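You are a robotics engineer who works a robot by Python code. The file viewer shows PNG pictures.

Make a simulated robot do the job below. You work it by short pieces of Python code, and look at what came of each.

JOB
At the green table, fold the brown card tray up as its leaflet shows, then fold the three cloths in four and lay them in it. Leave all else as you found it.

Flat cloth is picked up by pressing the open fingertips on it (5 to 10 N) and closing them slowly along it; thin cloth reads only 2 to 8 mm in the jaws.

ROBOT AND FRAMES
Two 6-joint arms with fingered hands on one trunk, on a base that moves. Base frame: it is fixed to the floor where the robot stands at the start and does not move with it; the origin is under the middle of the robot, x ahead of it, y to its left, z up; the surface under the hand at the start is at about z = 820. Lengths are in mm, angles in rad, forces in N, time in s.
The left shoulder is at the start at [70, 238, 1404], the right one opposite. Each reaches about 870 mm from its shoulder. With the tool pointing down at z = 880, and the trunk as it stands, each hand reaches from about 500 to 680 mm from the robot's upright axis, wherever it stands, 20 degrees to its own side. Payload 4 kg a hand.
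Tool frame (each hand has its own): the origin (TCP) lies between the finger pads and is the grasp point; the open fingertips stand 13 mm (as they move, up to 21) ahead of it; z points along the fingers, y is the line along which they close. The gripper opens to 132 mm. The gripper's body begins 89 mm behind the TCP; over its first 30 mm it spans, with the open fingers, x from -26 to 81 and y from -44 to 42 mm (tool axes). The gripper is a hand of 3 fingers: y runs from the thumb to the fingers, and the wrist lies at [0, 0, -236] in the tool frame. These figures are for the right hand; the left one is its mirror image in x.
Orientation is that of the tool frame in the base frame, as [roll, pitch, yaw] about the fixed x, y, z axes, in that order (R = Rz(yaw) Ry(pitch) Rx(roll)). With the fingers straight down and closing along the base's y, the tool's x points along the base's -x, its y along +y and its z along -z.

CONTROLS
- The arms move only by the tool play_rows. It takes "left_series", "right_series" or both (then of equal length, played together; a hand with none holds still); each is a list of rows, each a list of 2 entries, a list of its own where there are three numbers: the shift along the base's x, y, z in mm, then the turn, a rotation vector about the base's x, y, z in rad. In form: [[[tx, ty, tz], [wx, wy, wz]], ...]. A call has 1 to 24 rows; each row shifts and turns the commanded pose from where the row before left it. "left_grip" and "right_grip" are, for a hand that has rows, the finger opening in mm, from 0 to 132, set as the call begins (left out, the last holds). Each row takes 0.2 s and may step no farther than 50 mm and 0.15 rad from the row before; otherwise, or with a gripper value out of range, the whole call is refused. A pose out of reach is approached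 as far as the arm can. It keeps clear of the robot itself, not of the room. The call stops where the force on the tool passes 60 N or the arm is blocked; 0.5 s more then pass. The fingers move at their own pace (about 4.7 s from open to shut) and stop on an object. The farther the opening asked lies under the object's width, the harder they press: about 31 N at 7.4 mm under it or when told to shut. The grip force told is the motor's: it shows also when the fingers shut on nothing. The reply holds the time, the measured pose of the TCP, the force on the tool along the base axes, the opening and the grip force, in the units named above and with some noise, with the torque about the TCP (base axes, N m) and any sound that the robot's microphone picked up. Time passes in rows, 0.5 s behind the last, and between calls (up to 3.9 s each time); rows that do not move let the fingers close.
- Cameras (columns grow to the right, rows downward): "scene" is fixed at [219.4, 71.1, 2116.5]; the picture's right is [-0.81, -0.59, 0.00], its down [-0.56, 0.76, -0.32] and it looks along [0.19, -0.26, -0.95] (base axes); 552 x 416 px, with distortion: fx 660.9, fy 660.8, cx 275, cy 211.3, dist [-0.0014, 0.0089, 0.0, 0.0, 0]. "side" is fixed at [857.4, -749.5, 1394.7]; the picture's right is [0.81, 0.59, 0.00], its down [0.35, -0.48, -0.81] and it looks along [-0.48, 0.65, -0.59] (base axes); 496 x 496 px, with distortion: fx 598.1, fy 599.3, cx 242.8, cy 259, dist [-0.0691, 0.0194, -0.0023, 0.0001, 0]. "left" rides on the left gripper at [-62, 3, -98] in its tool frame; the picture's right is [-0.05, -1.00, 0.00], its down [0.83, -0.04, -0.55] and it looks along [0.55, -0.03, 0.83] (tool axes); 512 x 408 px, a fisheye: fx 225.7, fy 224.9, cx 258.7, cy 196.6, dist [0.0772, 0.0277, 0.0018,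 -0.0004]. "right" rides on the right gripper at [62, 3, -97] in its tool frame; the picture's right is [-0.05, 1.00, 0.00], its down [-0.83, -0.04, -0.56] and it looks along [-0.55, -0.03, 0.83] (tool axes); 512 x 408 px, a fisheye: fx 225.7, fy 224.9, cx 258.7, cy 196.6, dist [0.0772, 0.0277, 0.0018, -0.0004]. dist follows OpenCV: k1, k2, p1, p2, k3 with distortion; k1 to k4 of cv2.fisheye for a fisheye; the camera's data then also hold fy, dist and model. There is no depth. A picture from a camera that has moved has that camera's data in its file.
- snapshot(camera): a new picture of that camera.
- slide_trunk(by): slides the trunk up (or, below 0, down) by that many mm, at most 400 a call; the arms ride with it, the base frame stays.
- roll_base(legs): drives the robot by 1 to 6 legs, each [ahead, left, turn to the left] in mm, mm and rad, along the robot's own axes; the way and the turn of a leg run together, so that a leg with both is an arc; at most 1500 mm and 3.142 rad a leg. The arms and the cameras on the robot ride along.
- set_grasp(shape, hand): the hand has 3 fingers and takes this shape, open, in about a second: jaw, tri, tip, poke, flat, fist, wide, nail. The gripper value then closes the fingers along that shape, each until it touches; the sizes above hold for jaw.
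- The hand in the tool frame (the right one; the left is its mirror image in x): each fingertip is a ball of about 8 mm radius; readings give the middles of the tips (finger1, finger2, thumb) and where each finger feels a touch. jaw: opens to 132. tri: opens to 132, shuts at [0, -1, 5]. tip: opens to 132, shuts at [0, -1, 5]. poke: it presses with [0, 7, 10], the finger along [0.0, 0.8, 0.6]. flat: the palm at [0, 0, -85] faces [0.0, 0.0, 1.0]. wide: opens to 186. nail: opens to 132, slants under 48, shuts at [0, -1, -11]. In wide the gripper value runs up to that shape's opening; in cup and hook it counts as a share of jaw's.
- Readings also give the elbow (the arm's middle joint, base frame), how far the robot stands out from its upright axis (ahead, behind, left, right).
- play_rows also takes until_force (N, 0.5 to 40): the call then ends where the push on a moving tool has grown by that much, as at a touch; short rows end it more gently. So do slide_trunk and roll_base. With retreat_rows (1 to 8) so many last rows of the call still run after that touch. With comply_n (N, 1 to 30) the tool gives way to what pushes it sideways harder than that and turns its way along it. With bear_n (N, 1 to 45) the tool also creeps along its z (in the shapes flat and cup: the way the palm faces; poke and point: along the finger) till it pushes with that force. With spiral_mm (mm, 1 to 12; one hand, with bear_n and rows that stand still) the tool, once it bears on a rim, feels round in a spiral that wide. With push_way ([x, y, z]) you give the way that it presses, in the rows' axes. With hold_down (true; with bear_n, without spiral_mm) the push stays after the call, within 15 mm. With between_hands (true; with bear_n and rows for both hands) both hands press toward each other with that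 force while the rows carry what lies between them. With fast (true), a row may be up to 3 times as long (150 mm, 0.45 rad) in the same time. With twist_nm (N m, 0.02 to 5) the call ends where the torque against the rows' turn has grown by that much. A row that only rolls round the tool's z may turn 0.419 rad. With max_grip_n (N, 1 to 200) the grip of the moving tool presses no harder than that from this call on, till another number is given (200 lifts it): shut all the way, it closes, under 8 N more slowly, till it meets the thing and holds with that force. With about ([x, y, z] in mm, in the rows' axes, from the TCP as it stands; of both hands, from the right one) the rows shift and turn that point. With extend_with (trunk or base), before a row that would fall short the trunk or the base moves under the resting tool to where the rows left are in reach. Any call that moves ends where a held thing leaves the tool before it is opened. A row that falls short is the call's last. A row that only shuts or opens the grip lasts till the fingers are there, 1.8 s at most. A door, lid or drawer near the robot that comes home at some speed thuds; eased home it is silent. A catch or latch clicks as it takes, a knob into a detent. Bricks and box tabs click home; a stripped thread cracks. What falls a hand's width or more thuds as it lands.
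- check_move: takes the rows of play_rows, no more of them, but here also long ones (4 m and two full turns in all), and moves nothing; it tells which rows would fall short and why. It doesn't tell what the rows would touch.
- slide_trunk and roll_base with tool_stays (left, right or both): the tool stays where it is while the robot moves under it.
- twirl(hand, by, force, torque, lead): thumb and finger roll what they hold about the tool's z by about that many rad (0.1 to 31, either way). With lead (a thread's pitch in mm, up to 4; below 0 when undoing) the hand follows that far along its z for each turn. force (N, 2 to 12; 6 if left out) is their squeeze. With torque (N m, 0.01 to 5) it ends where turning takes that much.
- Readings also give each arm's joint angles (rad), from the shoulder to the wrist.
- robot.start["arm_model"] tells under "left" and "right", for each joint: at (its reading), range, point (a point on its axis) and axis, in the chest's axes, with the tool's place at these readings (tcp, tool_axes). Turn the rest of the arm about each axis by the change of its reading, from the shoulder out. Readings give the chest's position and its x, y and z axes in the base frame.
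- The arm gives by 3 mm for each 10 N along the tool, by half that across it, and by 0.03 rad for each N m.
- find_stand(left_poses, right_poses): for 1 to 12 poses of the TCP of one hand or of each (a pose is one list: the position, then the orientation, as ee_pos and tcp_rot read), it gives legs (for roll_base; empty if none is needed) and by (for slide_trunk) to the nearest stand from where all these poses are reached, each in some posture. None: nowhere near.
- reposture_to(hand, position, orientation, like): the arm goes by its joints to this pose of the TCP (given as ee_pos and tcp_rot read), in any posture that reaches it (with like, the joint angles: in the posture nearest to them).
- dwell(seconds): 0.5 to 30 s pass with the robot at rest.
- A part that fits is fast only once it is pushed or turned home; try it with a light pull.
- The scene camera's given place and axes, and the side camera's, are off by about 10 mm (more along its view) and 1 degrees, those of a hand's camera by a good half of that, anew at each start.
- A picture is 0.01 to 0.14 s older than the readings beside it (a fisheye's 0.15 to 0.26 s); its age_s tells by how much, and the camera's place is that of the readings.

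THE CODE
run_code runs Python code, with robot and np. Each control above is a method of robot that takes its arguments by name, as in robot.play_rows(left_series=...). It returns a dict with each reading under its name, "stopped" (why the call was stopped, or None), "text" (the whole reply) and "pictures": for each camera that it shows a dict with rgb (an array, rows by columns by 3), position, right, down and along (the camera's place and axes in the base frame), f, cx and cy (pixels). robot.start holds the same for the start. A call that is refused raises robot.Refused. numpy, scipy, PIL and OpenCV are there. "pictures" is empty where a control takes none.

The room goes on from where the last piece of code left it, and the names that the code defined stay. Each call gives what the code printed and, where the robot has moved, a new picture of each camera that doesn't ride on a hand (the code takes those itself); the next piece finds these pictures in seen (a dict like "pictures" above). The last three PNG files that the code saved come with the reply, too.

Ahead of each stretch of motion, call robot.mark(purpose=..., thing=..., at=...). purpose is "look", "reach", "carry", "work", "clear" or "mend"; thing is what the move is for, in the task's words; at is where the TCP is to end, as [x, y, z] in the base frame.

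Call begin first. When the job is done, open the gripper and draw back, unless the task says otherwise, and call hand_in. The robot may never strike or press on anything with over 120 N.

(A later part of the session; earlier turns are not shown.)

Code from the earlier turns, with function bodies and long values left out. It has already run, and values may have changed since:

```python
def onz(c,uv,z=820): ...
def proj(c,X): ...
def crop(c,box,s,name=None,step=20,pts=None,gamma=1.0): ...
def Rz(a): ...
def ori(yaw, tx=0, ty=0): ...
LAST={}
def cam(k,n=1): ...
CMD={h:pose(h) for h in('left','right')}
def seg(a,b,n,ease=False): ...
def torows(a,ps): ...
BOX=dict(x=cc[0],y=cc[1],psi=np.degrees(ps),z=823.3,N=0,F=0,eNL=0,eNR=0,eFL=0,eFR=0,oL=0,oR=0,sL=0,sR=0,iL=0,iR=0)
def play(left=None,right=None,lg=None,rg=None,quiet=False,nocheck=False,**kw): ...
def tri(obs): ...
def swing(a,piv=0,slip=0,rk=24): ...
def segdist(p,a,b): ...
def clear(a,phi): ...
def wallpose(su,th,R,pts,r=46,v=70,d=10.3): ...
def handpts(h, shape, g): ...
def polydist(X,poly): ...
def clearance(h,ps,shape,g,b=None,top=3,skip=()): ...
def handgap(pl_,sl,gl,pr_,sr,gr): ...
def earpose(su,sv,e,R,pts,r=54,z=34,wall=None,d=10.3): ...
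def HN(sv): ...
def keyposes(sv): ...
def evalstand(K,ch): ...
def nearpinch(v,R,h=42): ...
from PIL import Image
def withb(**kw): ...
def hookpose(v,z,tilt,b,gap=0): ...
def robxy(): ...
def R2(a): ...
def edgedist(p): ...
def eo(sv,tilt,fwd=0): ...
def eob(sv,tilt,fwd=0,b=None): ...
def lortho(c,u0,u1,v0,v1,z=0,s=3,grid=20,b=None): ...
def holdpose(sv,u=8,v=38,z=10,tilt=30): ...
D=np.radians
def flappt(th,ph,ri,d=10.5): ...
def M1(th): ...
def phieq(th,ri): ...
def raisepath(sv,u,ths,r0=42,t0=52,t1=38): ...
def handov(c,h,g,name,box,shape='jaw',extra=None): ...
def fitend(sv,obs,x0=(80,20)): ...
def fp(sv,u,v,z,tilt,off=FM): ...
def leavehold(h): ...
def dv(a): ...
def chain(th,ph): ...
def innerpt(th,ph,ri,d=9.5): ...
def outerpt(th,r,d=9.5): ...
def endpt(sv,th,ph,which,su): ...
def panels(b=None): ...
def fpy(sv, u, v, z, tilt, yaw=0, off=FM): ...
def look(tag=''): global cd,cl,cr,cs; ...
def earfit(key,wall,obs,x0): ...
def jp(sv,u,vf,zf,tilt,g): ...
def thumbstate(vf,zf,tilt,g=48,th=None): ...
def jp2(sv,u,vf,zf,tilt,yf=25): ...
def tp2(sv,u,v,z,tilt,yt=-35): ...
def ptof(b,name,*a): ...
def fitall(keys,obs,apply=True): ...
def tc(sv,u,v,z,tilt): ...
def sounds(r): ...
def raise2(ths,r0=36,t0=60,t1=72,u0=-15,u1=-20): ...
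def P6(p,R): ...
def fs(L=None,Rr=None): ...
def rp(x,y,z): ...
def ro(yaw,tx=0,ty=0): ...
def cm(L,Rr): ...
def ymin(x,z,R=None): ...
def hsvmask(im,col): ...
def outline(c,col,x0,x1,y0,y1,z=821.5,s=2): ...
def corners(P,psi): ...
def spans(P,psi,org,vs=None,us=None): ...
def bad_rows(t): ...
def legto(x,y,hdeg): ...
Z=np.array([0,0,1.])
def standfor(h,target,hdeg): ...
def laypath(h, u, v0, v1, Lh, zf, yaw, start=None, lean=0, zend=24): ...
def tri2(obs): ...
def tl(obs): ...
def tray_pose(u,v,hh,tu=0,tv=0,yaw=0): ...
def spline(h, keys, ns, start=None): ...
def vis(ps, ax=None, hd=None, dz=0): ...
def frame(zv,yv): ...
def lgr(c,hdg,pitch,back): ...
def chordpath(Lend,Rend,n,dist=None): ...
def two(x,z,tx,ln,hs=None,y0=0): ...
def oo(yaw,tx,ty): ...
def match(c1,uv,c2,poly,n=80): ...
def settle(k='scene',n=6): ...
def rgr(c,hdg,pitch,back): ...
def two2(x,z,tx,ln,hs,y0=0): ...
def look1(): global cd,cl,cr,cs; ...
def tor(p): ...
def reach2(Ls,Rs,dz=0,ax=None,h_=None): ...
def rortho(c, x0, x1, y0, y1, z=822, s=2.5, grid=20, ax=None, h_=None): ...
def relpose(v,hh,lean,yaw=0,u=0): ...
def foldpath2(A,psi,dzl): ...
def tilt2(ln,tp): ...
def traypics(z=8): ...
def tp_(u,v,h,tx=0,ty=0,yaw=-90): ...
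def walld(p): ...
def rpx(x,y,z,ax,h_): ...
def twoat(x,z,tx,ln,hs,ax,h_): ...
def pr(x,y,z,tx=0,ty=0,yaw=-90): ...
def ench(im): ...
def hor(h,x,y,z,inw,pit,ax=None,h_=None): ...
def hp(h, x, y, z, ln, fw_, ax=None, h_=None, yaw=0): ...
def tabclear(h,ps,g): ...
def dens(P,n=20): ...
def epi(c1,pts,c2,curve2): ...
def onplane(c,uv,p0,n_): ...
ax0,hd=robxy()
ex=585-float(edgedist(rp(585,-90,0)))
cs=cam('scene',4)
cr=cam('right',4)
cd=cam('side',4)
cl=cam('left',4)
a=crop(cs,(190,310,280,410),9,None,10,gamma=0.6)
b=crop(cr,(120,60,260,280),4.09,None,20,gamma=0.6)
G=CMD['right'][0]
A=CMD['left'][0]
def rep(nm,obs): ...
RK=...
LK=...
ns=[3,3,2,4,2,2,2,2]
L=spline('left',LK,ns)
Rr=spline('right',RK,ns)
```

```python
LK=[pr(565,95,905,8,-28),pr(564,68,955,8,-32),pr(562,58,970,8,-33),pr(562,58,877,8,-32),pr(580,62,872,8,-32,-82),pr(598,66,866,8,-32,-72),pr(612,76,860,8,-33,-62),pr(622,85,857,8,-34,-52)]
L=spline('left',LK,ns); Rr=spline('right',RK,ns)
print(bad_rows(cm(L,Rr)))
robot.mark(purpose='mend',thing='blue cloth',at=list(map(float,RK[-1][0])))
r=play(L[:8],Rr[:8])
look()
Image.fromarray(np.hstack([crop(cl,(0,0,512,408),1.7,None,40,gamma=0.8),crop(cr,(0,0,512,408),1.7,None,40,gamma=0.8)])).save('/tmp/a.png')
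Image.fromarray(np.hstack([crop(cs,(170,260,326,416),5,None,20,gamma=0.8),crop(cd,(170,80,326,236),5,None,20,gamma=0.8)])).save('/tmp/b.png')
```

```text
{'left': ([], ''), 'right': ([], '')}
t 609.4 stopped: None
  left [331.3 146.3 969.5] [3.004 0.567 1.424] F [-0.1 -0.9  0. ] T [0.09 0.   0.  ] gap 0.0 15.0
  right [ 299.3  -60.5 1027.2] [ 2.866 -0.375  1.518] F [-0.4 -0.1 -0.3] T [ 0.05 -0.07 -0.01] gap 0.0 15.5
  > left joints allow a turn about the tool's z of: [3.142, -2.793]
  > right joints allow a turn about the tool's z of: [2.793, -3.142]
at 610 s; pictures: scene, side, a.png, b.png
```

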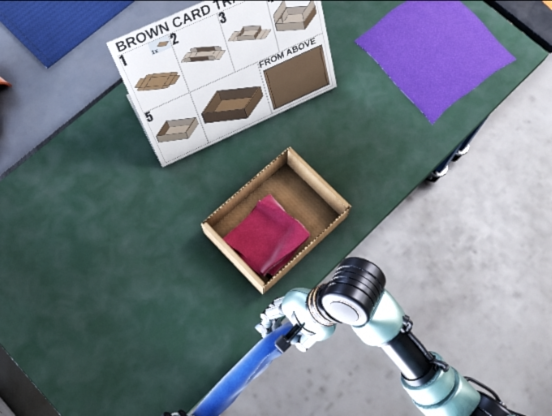

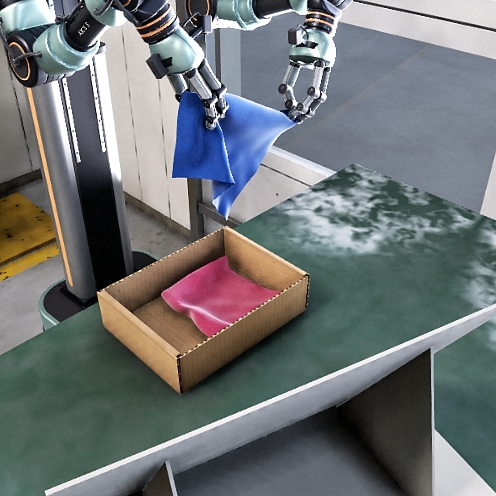

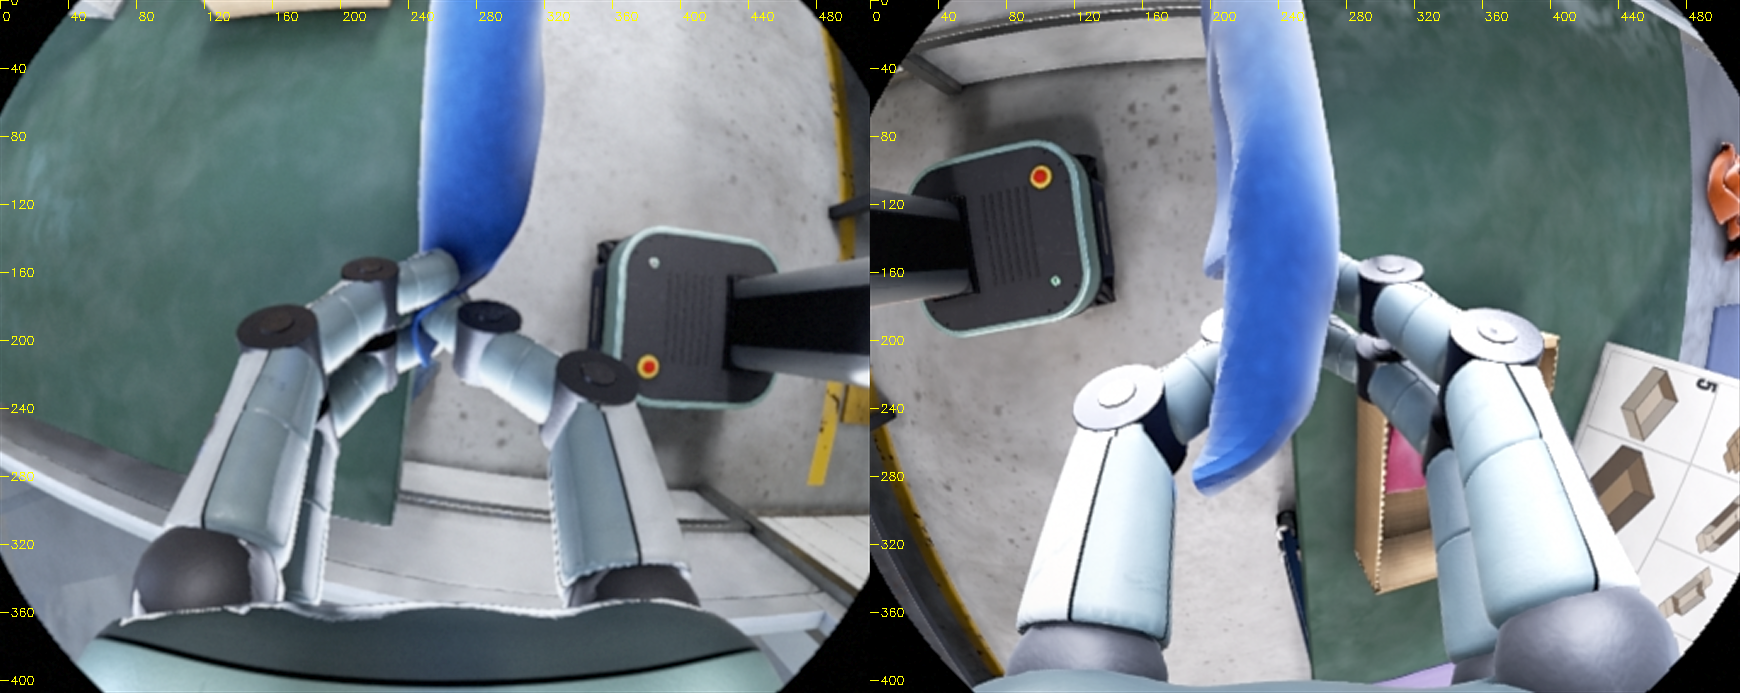

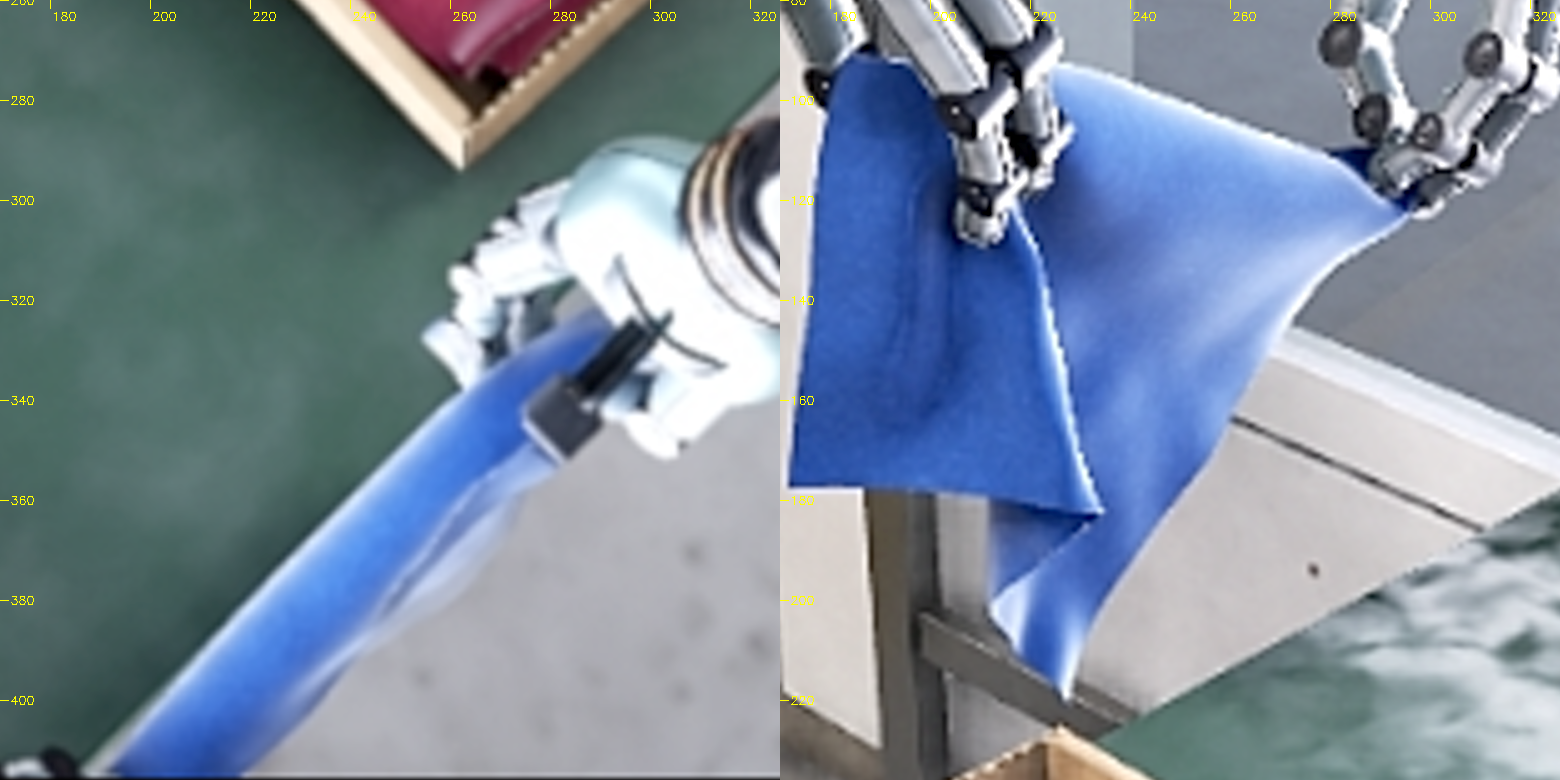

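```python
xr=Rz(robxy()[1])@np.array([1.,0,0])
for uv in [(227,220),(212,202),(234,182),(172,177)]:
    print(uv,[(tor(onplane(cd,uv,rp(x,0,0),xr)),round(float(np.linalg.norm(onplane(cd,uv,rp(x,0,0),xr)-CMD['right'][0])))) for x in (535,555,575)])
r=play(L[8:],Rr[8:])
look()
Image.fromarray(np.hstack([crop(cl,(0,0,512,408),1.7,None,40,gamma=0.8),crop(cr,(0,0,512,408),1.7,None,40,gamma=0.8)])).save('/tmp/a.png')
Image.fromarray(np.hstack([crop(cs,(150,260,306,416),5,None,20,gamma=0.7),crop(cd,(200,120,356,276),5,None,20,gamma=0.7)])).save('/tmp/b.png')
```

```text
(227, 220) [(array([ 535. , -101. ,  801.1]), 233), (array([ 555. , -121.6,  819.4]), 211), (array([ 575. , -142.2,  837.7]), 192)]
(212, 202) [(array([ 535. , -138.3,  856.8]), 172), (array([ 555. , -157.8,  873.3]), 155), (array([ 575. , -177.3,  889.9]), 143)]
(234, 182) [(array([535. , -80.3, 873.2]), 171), (array([ 555. , -101.5,  889.3]), 147), (array([ 575. , -122.8,  905.4]), 128)]
(172, 177) [(array([ 535. , -226. ,  942.5]), 116), (array([ 555. , -242.9,  956.5]), 117), (array([ 575. , -259.7,  970.5]), 126)]
t 613.5 stopped: None
  left [394.2 166.8 855.7] [-2.847  0.534  2.211] F [ 0.  -0.9  0. ] T [ 0.06 -0.02 -0.02] gap 0.0 14.8
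  right [466.1 -44.4 859.4] [ 2.389 -0.192  1.541] F [-1.  -0.6 -0.3] T [ 0.11 -0.14  0.09] gap 0.0 14.8
  > left joints allow a turn about the tool's z of: [3.491, -2.443]
  > right joints allow a turn about the tool's z of: [2.967, -2.967]
at 614 s; pictures: scene, side, a.png, b.png
```

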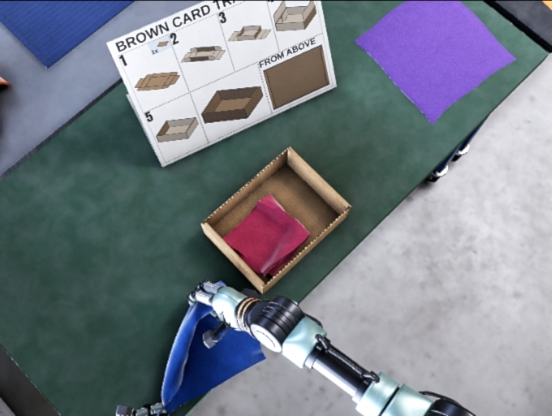

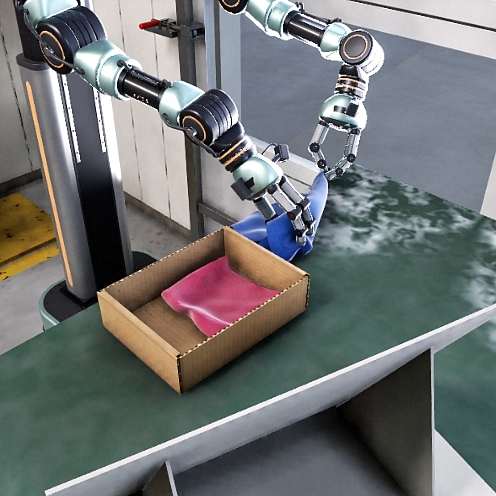

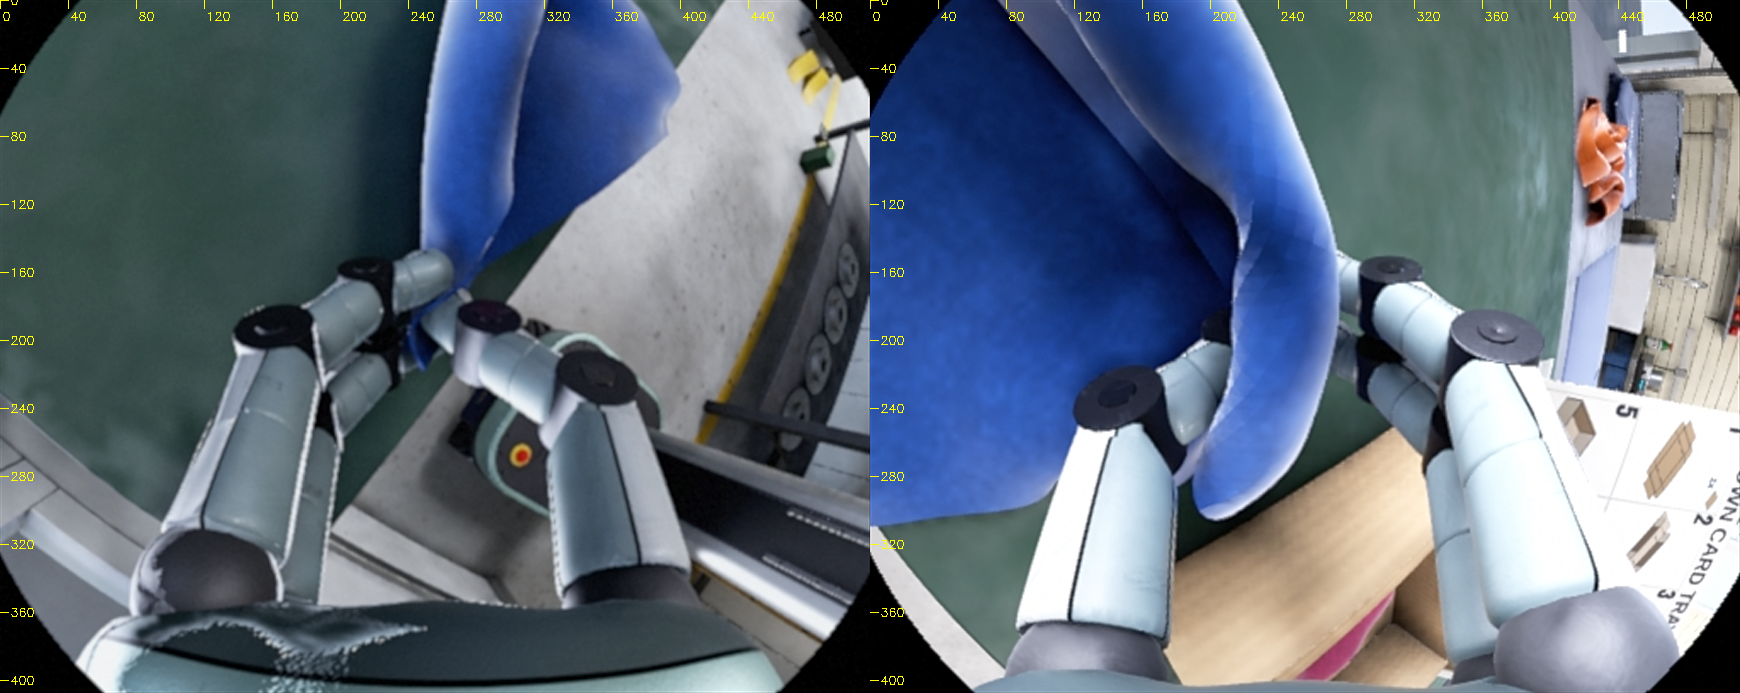

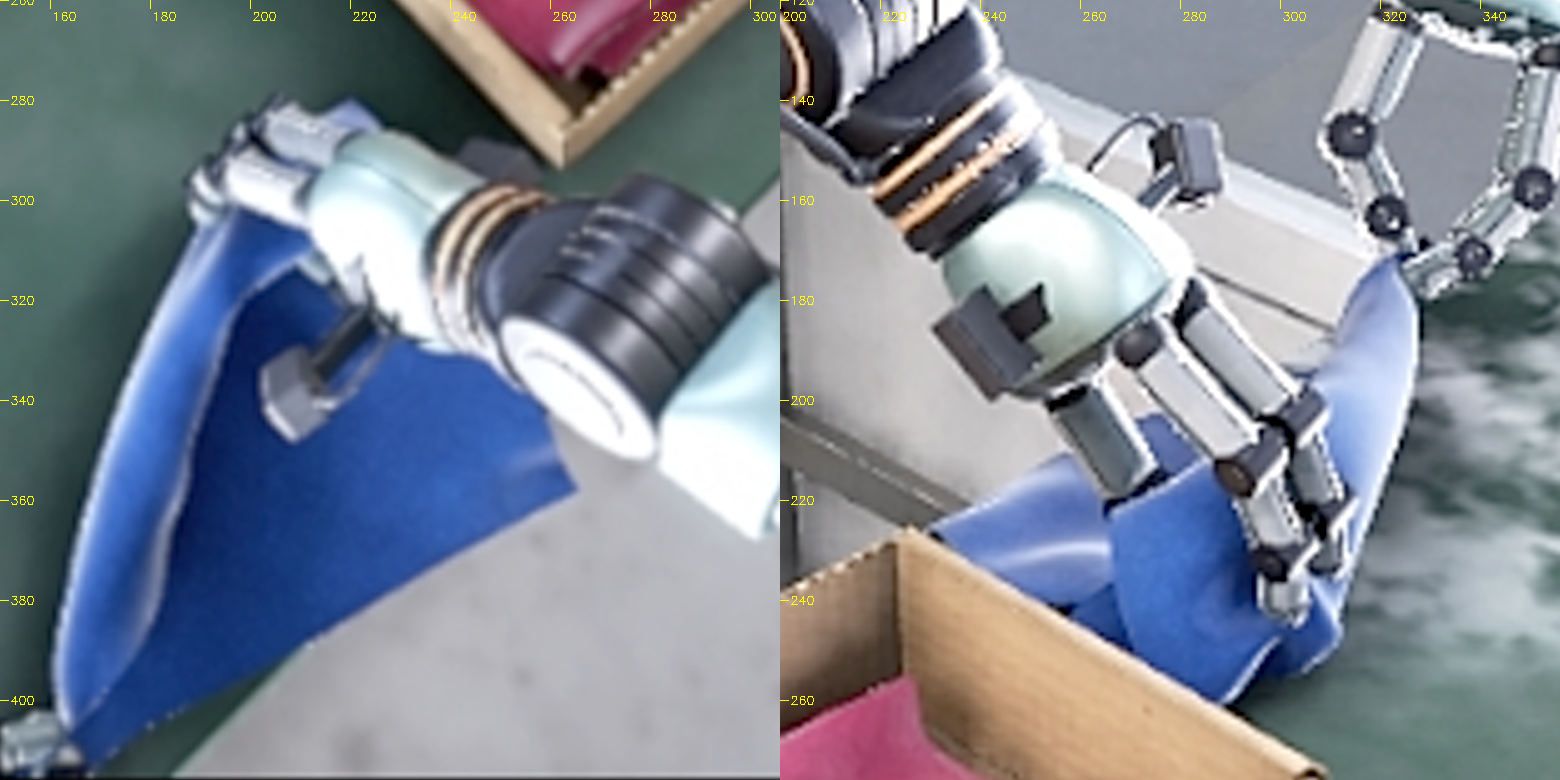

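```python
G=CMD['right'][0]; A=CMD['left'][0]
rep('D',[(cs,(265.3,358)),(cd,(229.5,226.5))])
rep('D',[(cs,(265.3,358)),(cl,(400,53))])
for uv in [(240,372),(211,388.5),(185,402),(260,346),(258,340)]: print(uv,tor(onz(cs,[uv],823)[0]),round(float(edgedist(onz(cs,[uv],823)[0])),1))
im=rortho(cs,500,760,-220,120,823,2.5); Image.fromarray(im).save('/tmp/a.png')
for x,y in [(565,-105),(565,-115),(520,-125)]:
    for ln in (5,10,15,20):
        print((x,y),ln,bad_rows(cm(None,[hp('right',600,-130,900,15,55),hp('right',520,-135,850,ln,75),hp('right',x,y,826,ln,80)]))['right'],end=' | ')
    print()
```

```text
D [ 553.8 -118.9  803. ] [array([-1.8,  0. ]), array([-2.,  0.])] dG 172 dA 222 edge -26 | s [[263. 358.]] d [[228. 227.]] r [[-55. 281.]]
D [ 561.5 -125.2  818. ] [array([-2.8, -5.9]), array([ 4.5, 10.8])] dG 160 dA 222 edge -18 | s [[263. 352.]] d [[228. 223.]] r [[-47. 301.]]
(240, 372) [567.7 -68.  823. ] -14.5
(211, 388.5) [587.6  -8.6 823. ] 2.2
(185, 402) [606.8  42.2 823. ] 18.7
(260, 346) [ 572.5 -130.1  823. ] -6.3
(258, 340) [ 583.2 -136.   823. ] 4.7
(565, -105) 5 ([2, 3], "the arm would meet the robot's body") | (565, -105) 10 ([3], "the arm would meet the robot's body") | (565, -105) 15 ([], '') | (565, -105) 20 ([], '') | 
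(565, -115) 5 ([2, 3], "the arm would meet the robot's body") | (565, -115) 10 ([], '') | (565, -115) 15 ([], '') | (565, -115) 20 ([], '') | 
(520, -125) 5 ([2, 3], "the arm would meet the robot's body") | (520, -125) 10 ([], '') | (520, -125) 15 ([], '') | (520, -125) 20 ([], '') |
at 614 s; pictures: scene, side, a.png
```

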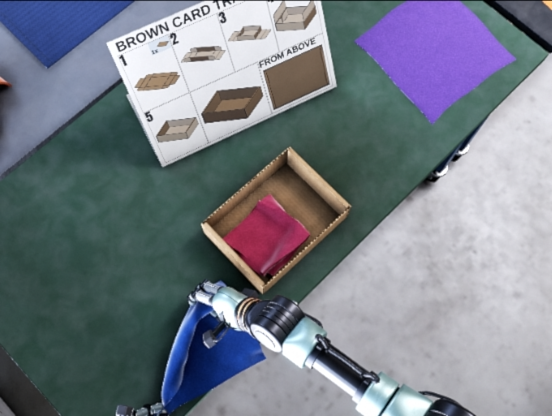

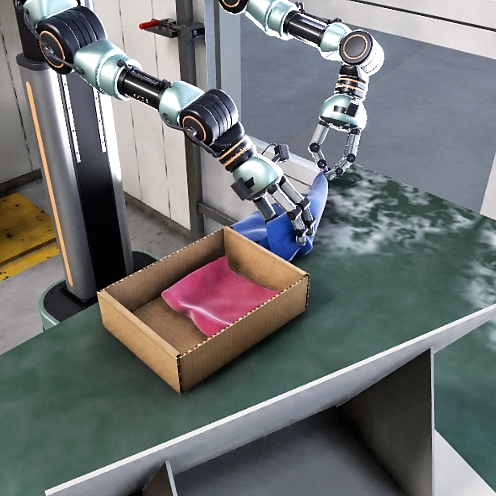

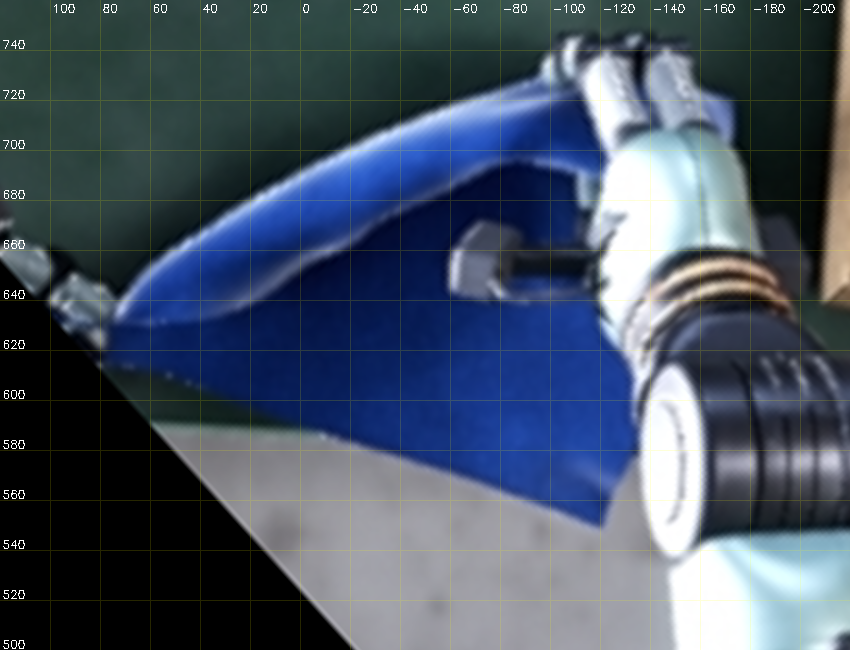

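```python
q0=CMD['right']; zt=q0[1][:,2]
robot.mark(purpose='clear',thing='blue cloth',at=list(map(float,q0[0]-zt*70)))
r=play(None,[(q0[0]+Z*0.5*i,q0[1]) for i in range(1,8)],rg=46,quiet=True)
q0=CMD['right']
keys=[(q0[0]-zt*40+Z*5,q0[1]),hp('right',650,-135,925,15,48),hp('right',575,-138,905,14,60),hp('right',515,-134,855,13,74),hp('right',505,-122,822,12,80)]
Rr=spline('right',keys,[2,2,3,3,2])
robot.mark(purpose='reach',thing='blue cloth',at=list(map(float,keys[-1][0])))
r=play(None,Rr)
look()
Image.fromarray(np.hstack([crop(cr,(100,20,420,300),2.8,None,20,gamma=0.8),crop(cs,(150,260,306,416),5,None,20,gamma=0.7)[:784]]) if 0 else crop(cr,(100,20,420,300),3,None,20,gamma=0.8)).save('/tmp/a.png')
Image.fromarray(np.hstack([crop(cs,(150,260,306,416),5,None,20,gamma=0.7),crop(cd,(190,120,346,276),5,None,20,gamma=0.7)])).save('/tmp/b.png')
```

```text
t 619.3 stopped: None
  right [255.3 -27.3 820.9] [ 1.742 -0.038  1.668] F [-1.4 -0.9 -0.7] T [ 0.04 -0.16  0.13] gap 47.0 0.2
  > right joints allow a turn about the tool's z of: [5.76, -0.175]
at 619 s; pictures: scene, side, a.png, b.png
```

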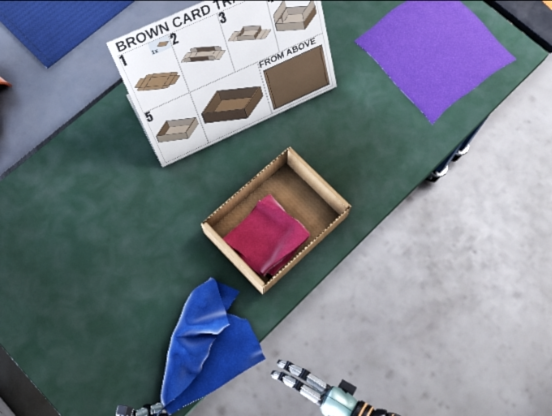

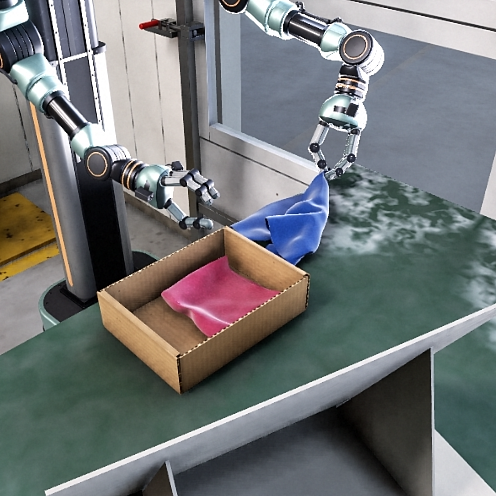

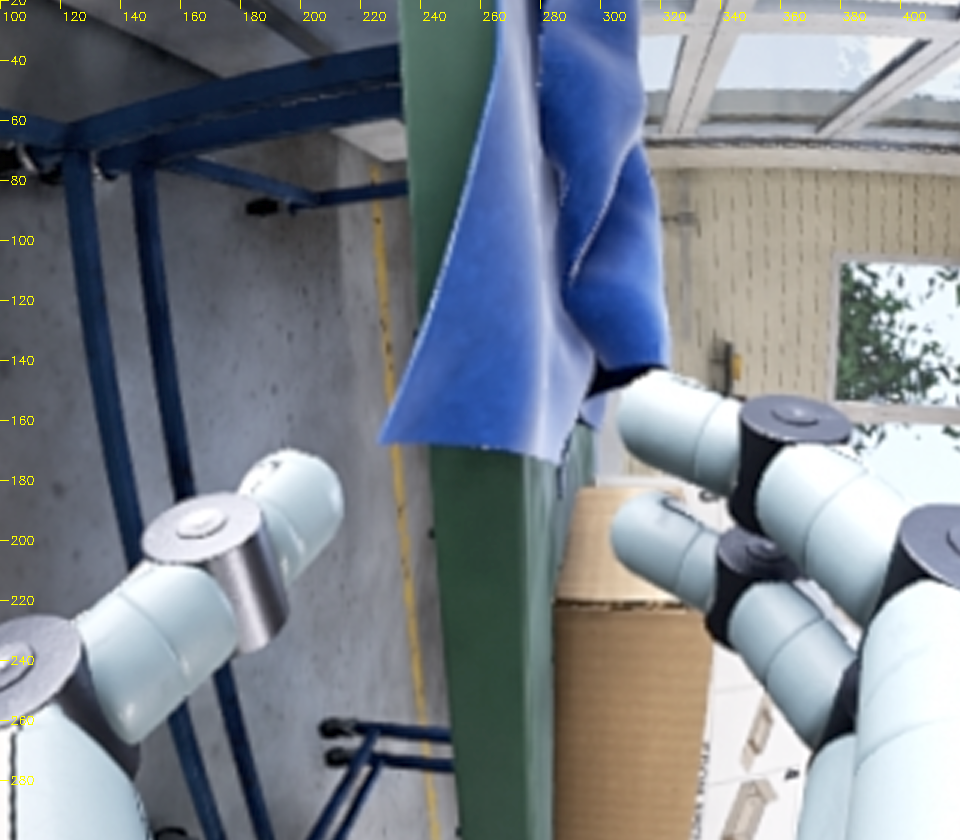

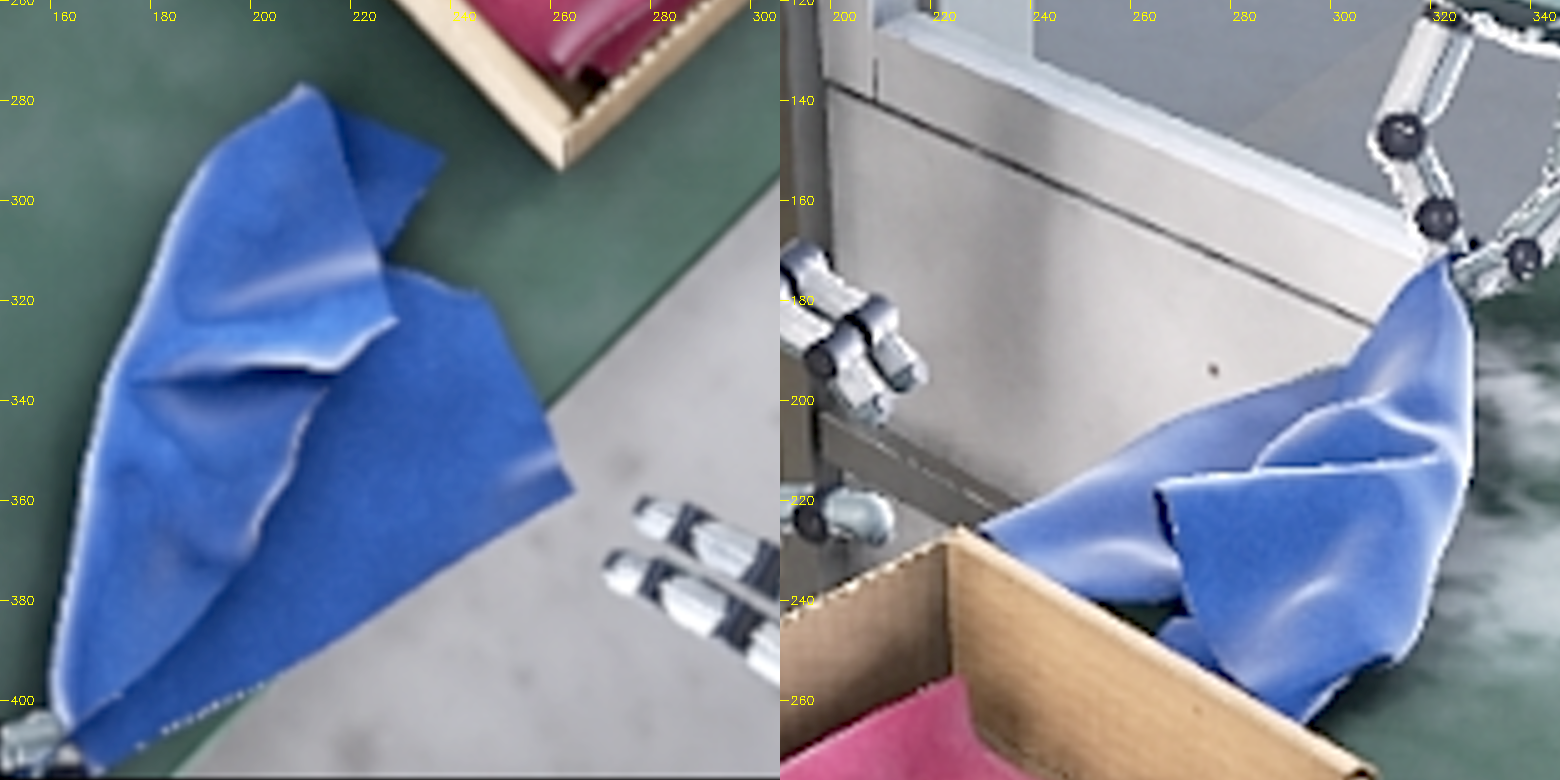

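```python
G=CMD['right'][0]
rep('D',[(cs,(265,358)),(cr,(226,167.5))])
print(LAST['right_joint angles'],LAST['right_elbow'],LAST['left_joint angles'])
print('AD',epi(cs,[(259,361.5),(252,365),(240,372)],cr,[(226,167),(236,143),(246,115),(255,85),(263,55)]))
print('CD',epi(cs,[(263.5,354),(262,350),(260,345),(257,338)],cr,[(226,167.5),(250,168),(270,170),(285,174),(293,160)]))
# table edge in the hand camera
for uv in [(275,190),(276,250),(243,180),(248,260)]:
    X=onplane(cr,uv,rp(ex,-90,0),Rz(hd-D(3.2)*-1)@np.array([1.,0,0])); print(uv,tor(X))
```

```text
D [ 552.2 -123.1  789. ] [array([ 0.5, -0.3]), array([-0.1, -1.6])] dG 58 dA 230 edge -27 | s [[265. 358.]] d [[226. 234.]] r [[226. 166.]]
[-0.246, -0.143, 0.0, 1.265, 2.574, -0.408, -2.754] [-232.0, -42.0, 1052.0] [0.639, -0.044, 0.0, 0.785, 0.572, -1.314, 0.567]
AD [[(array([ 556. , -109. ,  796.3]), 0.6)], [(array([561.2, -94.4, 801.9]), 0.3)], [(array([568.7, -68.6, 810.4]), 0.4)]]
CD [[(array([ 556.2, -122.5,  835.6]), 0.2)], [(array([ 566.4, -128.9,  799.6]), -0.0), (array([ 563.6, -126.4,  834. ]), 0.4)], [(array([ 574.9, -132.4,  811. ]), -0.1), (array([ 573. , -131. ,  832.1]), 0.5)], [(array([ 587.7, -137.8,  819.4]), -0.0), (array([ 586.5, -137.2,  829.8]), 0.6)]]
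(275, 190) [ 584.9 -154.   819.6]
(276, 250) [ 588.8 -220.5  818.2]
(243, 180) [ 584.4 -144.7  791.8]
(248, 260) [ 589.7 -236.8  787.5]
at 619 s; pictures: none, as the robot has not moved
```

```python
g0=hp('right',556,-117,805,12,80); g1=hp('right',557.5,-116.5,819,12,80)
Rr=spline('right',[hp('right',528,-121,806,12,80),g0],[2,3])
print(bad_rows(cm(None,Rr+[g1])))
robot.mark(purpose='reach',thing='blue cloth',at=list(map(float,g1[0])))
r=play(None,Rr,until_force=6,quiet=True); print(r['stopped'])
cr0=cam('right',1)
if not r['stopped']:
    r=play(None,seg(CMD['right'],g1,5)+[g1]*5,rg=0,max_grip_n=15)
cr=cam('right',2); cs=cam('scene',2)
Image.fromarray(np.hstack([crop(cr0,(160,80,360,280),4,None,20,gamma=0.8),crop(cr,(160,80,360,280),4,None,20,gamma=0.8)])).save('/tmp/a.png')
print(LAST['right_fingertips'])
```

```text
{'left': ([], ''), 'right': ([], '')}
None
t 624.5 stopped: None
  right [308.5 -27.1 818.4] [ 1.742 -0.038  1.668] F [-1.2 -0.9 -0.7] T [ 0.04 -0.17  0.14] gap 0.0 0.1
  > right joints allow a turn about the tool's z of: [5.76, -0.175]
[[11.8, 6.5, 5.6], [-11.6, 4.2, 6.9], [-0.4, -7.5, 4.7]]
at 625 s; pictures: scene, side, a.png
```

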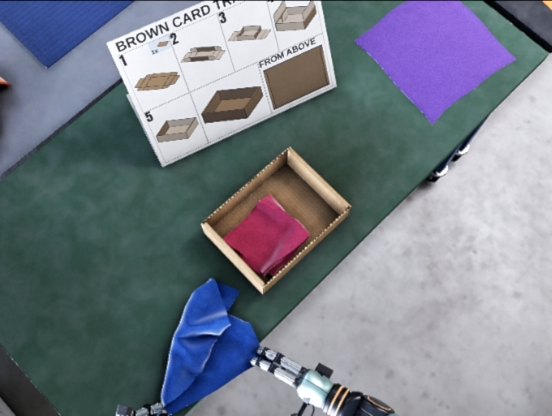

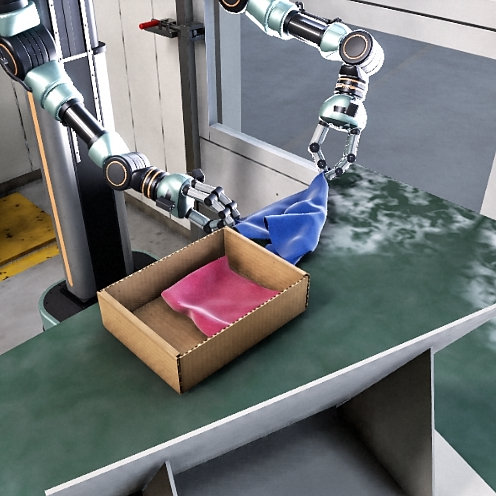

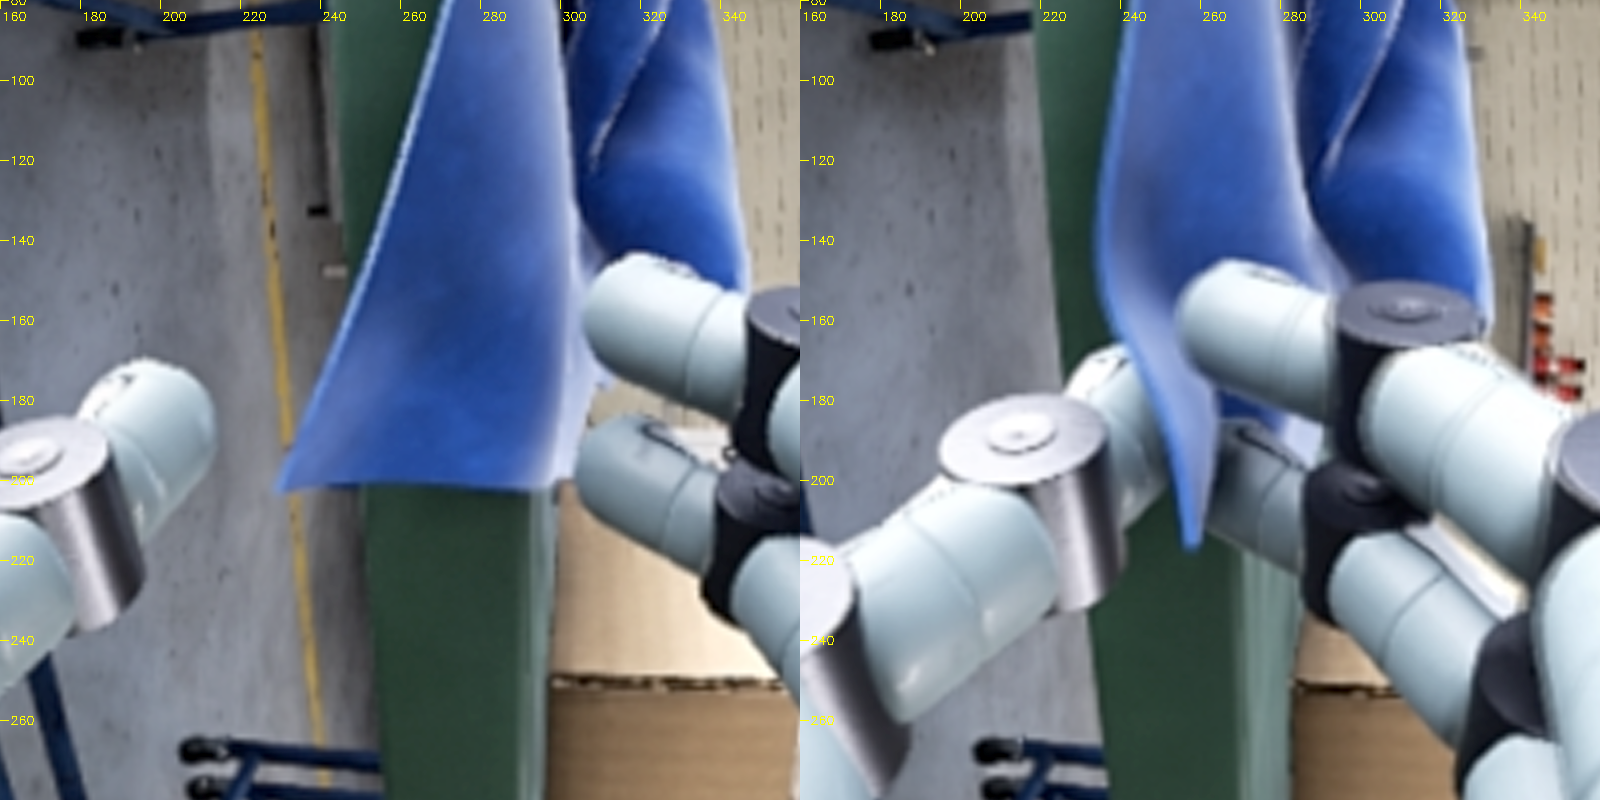

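```python
def twoB(x,z,tx,lnL,lnR,hs,yl=78,ax=None,h_=None,y0=0):
    ax=robxy()[0] if ax is None else ax; h_=robxy()[1] if h_ is None else h_
    return (rpx(x,y0+hs,z,ax,h_),Rz(h_)@ori(yl,tx,-lnL)),(rpx(x,y0-hs,z,ax,h_),Rz(h_)@ori(-90,tx,lnR))
def liftpath(yl,lnL):
    Le,Re=twoB(700,1135,22,lnL,28,113,yl)
    LK=[pr(622,98,915,10,-38,-20),pr(645,108,1000,14,-42,20),pr(675,112,1080,19,-lnL,55),Le]
    RK=[hp('right',585,-116,885,17,62),hp('right',632,-114,985,23,42),hp('right',672,-113,1075,26,28),Re]
    ns=[5,5,5,4]
    return spline('left',LK,ns),spline('right',RK,ns)
for yl,lnL in [(78,45),(70,45),(85,45),(78,40),(78,50)]:
    L,Rr=liftpath(yl,lnL)
    print(yl,lnL,bad_rows(cm(L,Rr)),max(np.linalg.norm(r[1]) for r in torows(CMD['left'],L)),max(np.linalg.norm(r[1]) for r in torows(CMD['right'],Rr)))
print([round(float(np.linalg.norm(a[0]-b[0]))) for a,b in zip(L,Rr)])
```

```text
78 45 {'left': ([19], 'joint 6 at its end (1 is at the shoulder)'), 'right': ([], '')} 0.13822938898399978 0.07285646103852048
70 45 {'left': ([], ''), 'right': ([], '')} 0.13822938898399978 0.07285646103852048
85 45 {'left': ([18, 19], 'joint 6 at its end (1 is at the shoulder)'), 'right': ([], '')} 0.13822938898399978 0.07285646103852048
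78 40 {'left': ([19], 'joint 6 at its end (1 is at the shoulder)'), 'right': ([], '')} 0.13822938898399978 0.07285646103852048
78 50 {'left': ([19], 'joint 6 at its end (1 is at the shoulder)'), 'right': ([], '')} 0.13822938898399978 0.07285646103852048
[215, 216, 217, 218, 219, 220, 221, 222, 222, 223, 224, 224, 224, 225, 225, 225, 226, 226, 226]
at 625 s; pictures: scene, side
```

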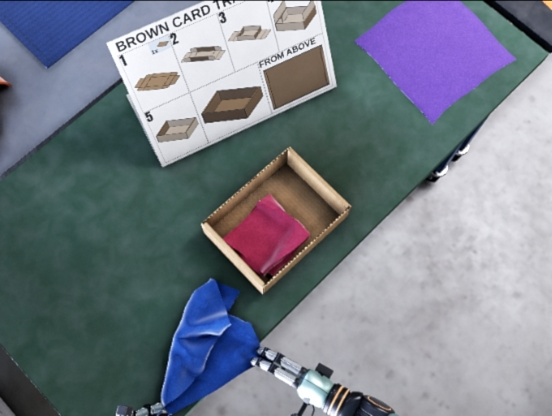

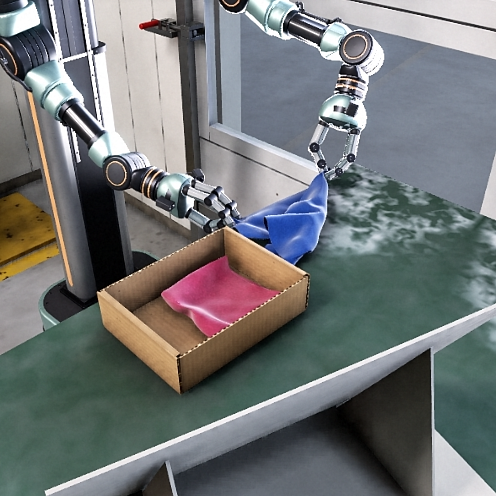

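```python
L,Rr=liftpath(70,45)
robot.mark(purpose='carry',thing='blue cloth',at=list(map(float,Rr[-1][0])))
r=play(L,Rr)
print(walld(LAST['left_elbow']),LAST['left_fingertips'],LAST['right_fingertips'])
look()
Image.fromarray(np.hstack([crop(cl,(0,0,512,408),1.7,None,40,gamma=0.8),crop(cr,(0,0,512,408),1.7,None,40,gamma=0.8)])).save('/tmp/a.png')
Image.fromarray(np.hstack([crop(cs,(60,240,236,416),4.4,None,20,gamma=0.7),crop(cd,(250,40,426,216),4.4,None,20,gamma=0.7)])).save('/tmp/b.png')
```

```text
t 630.0 stopped: None
  left [ 475.1  186.7 1133.8] [-2.52  -0.574 -2.218] F [-0.1 -0.9 -0.3] T [ 0.02 -0.03 -0.02] gap 0.0 14.7
  right [ 450.8  -39.3 1134.4] [ 2.756 -0.461  1.553] F [-0.4 -0.4 -0.2] T [ 0.09 -0.09  0.01] gap 0.0 15.1
  > left joints allow a turn about the tool's z of: [5.934, 0.0]
  > right joints allow a turn about the tool's z of: [2.793, -3.142]
225.25400000000002 [[-12.6, 4.8, 5.7], [12.2, 0.9, 4.3], [-0.3, -1.5, 2.6]] [[11.5, 4.1, 5.3], [-12.1, 1.0, 6.0], [0.1, -4.2, 4.4]]
at 631 s; pictures: scene, side, a.png, b.png
```

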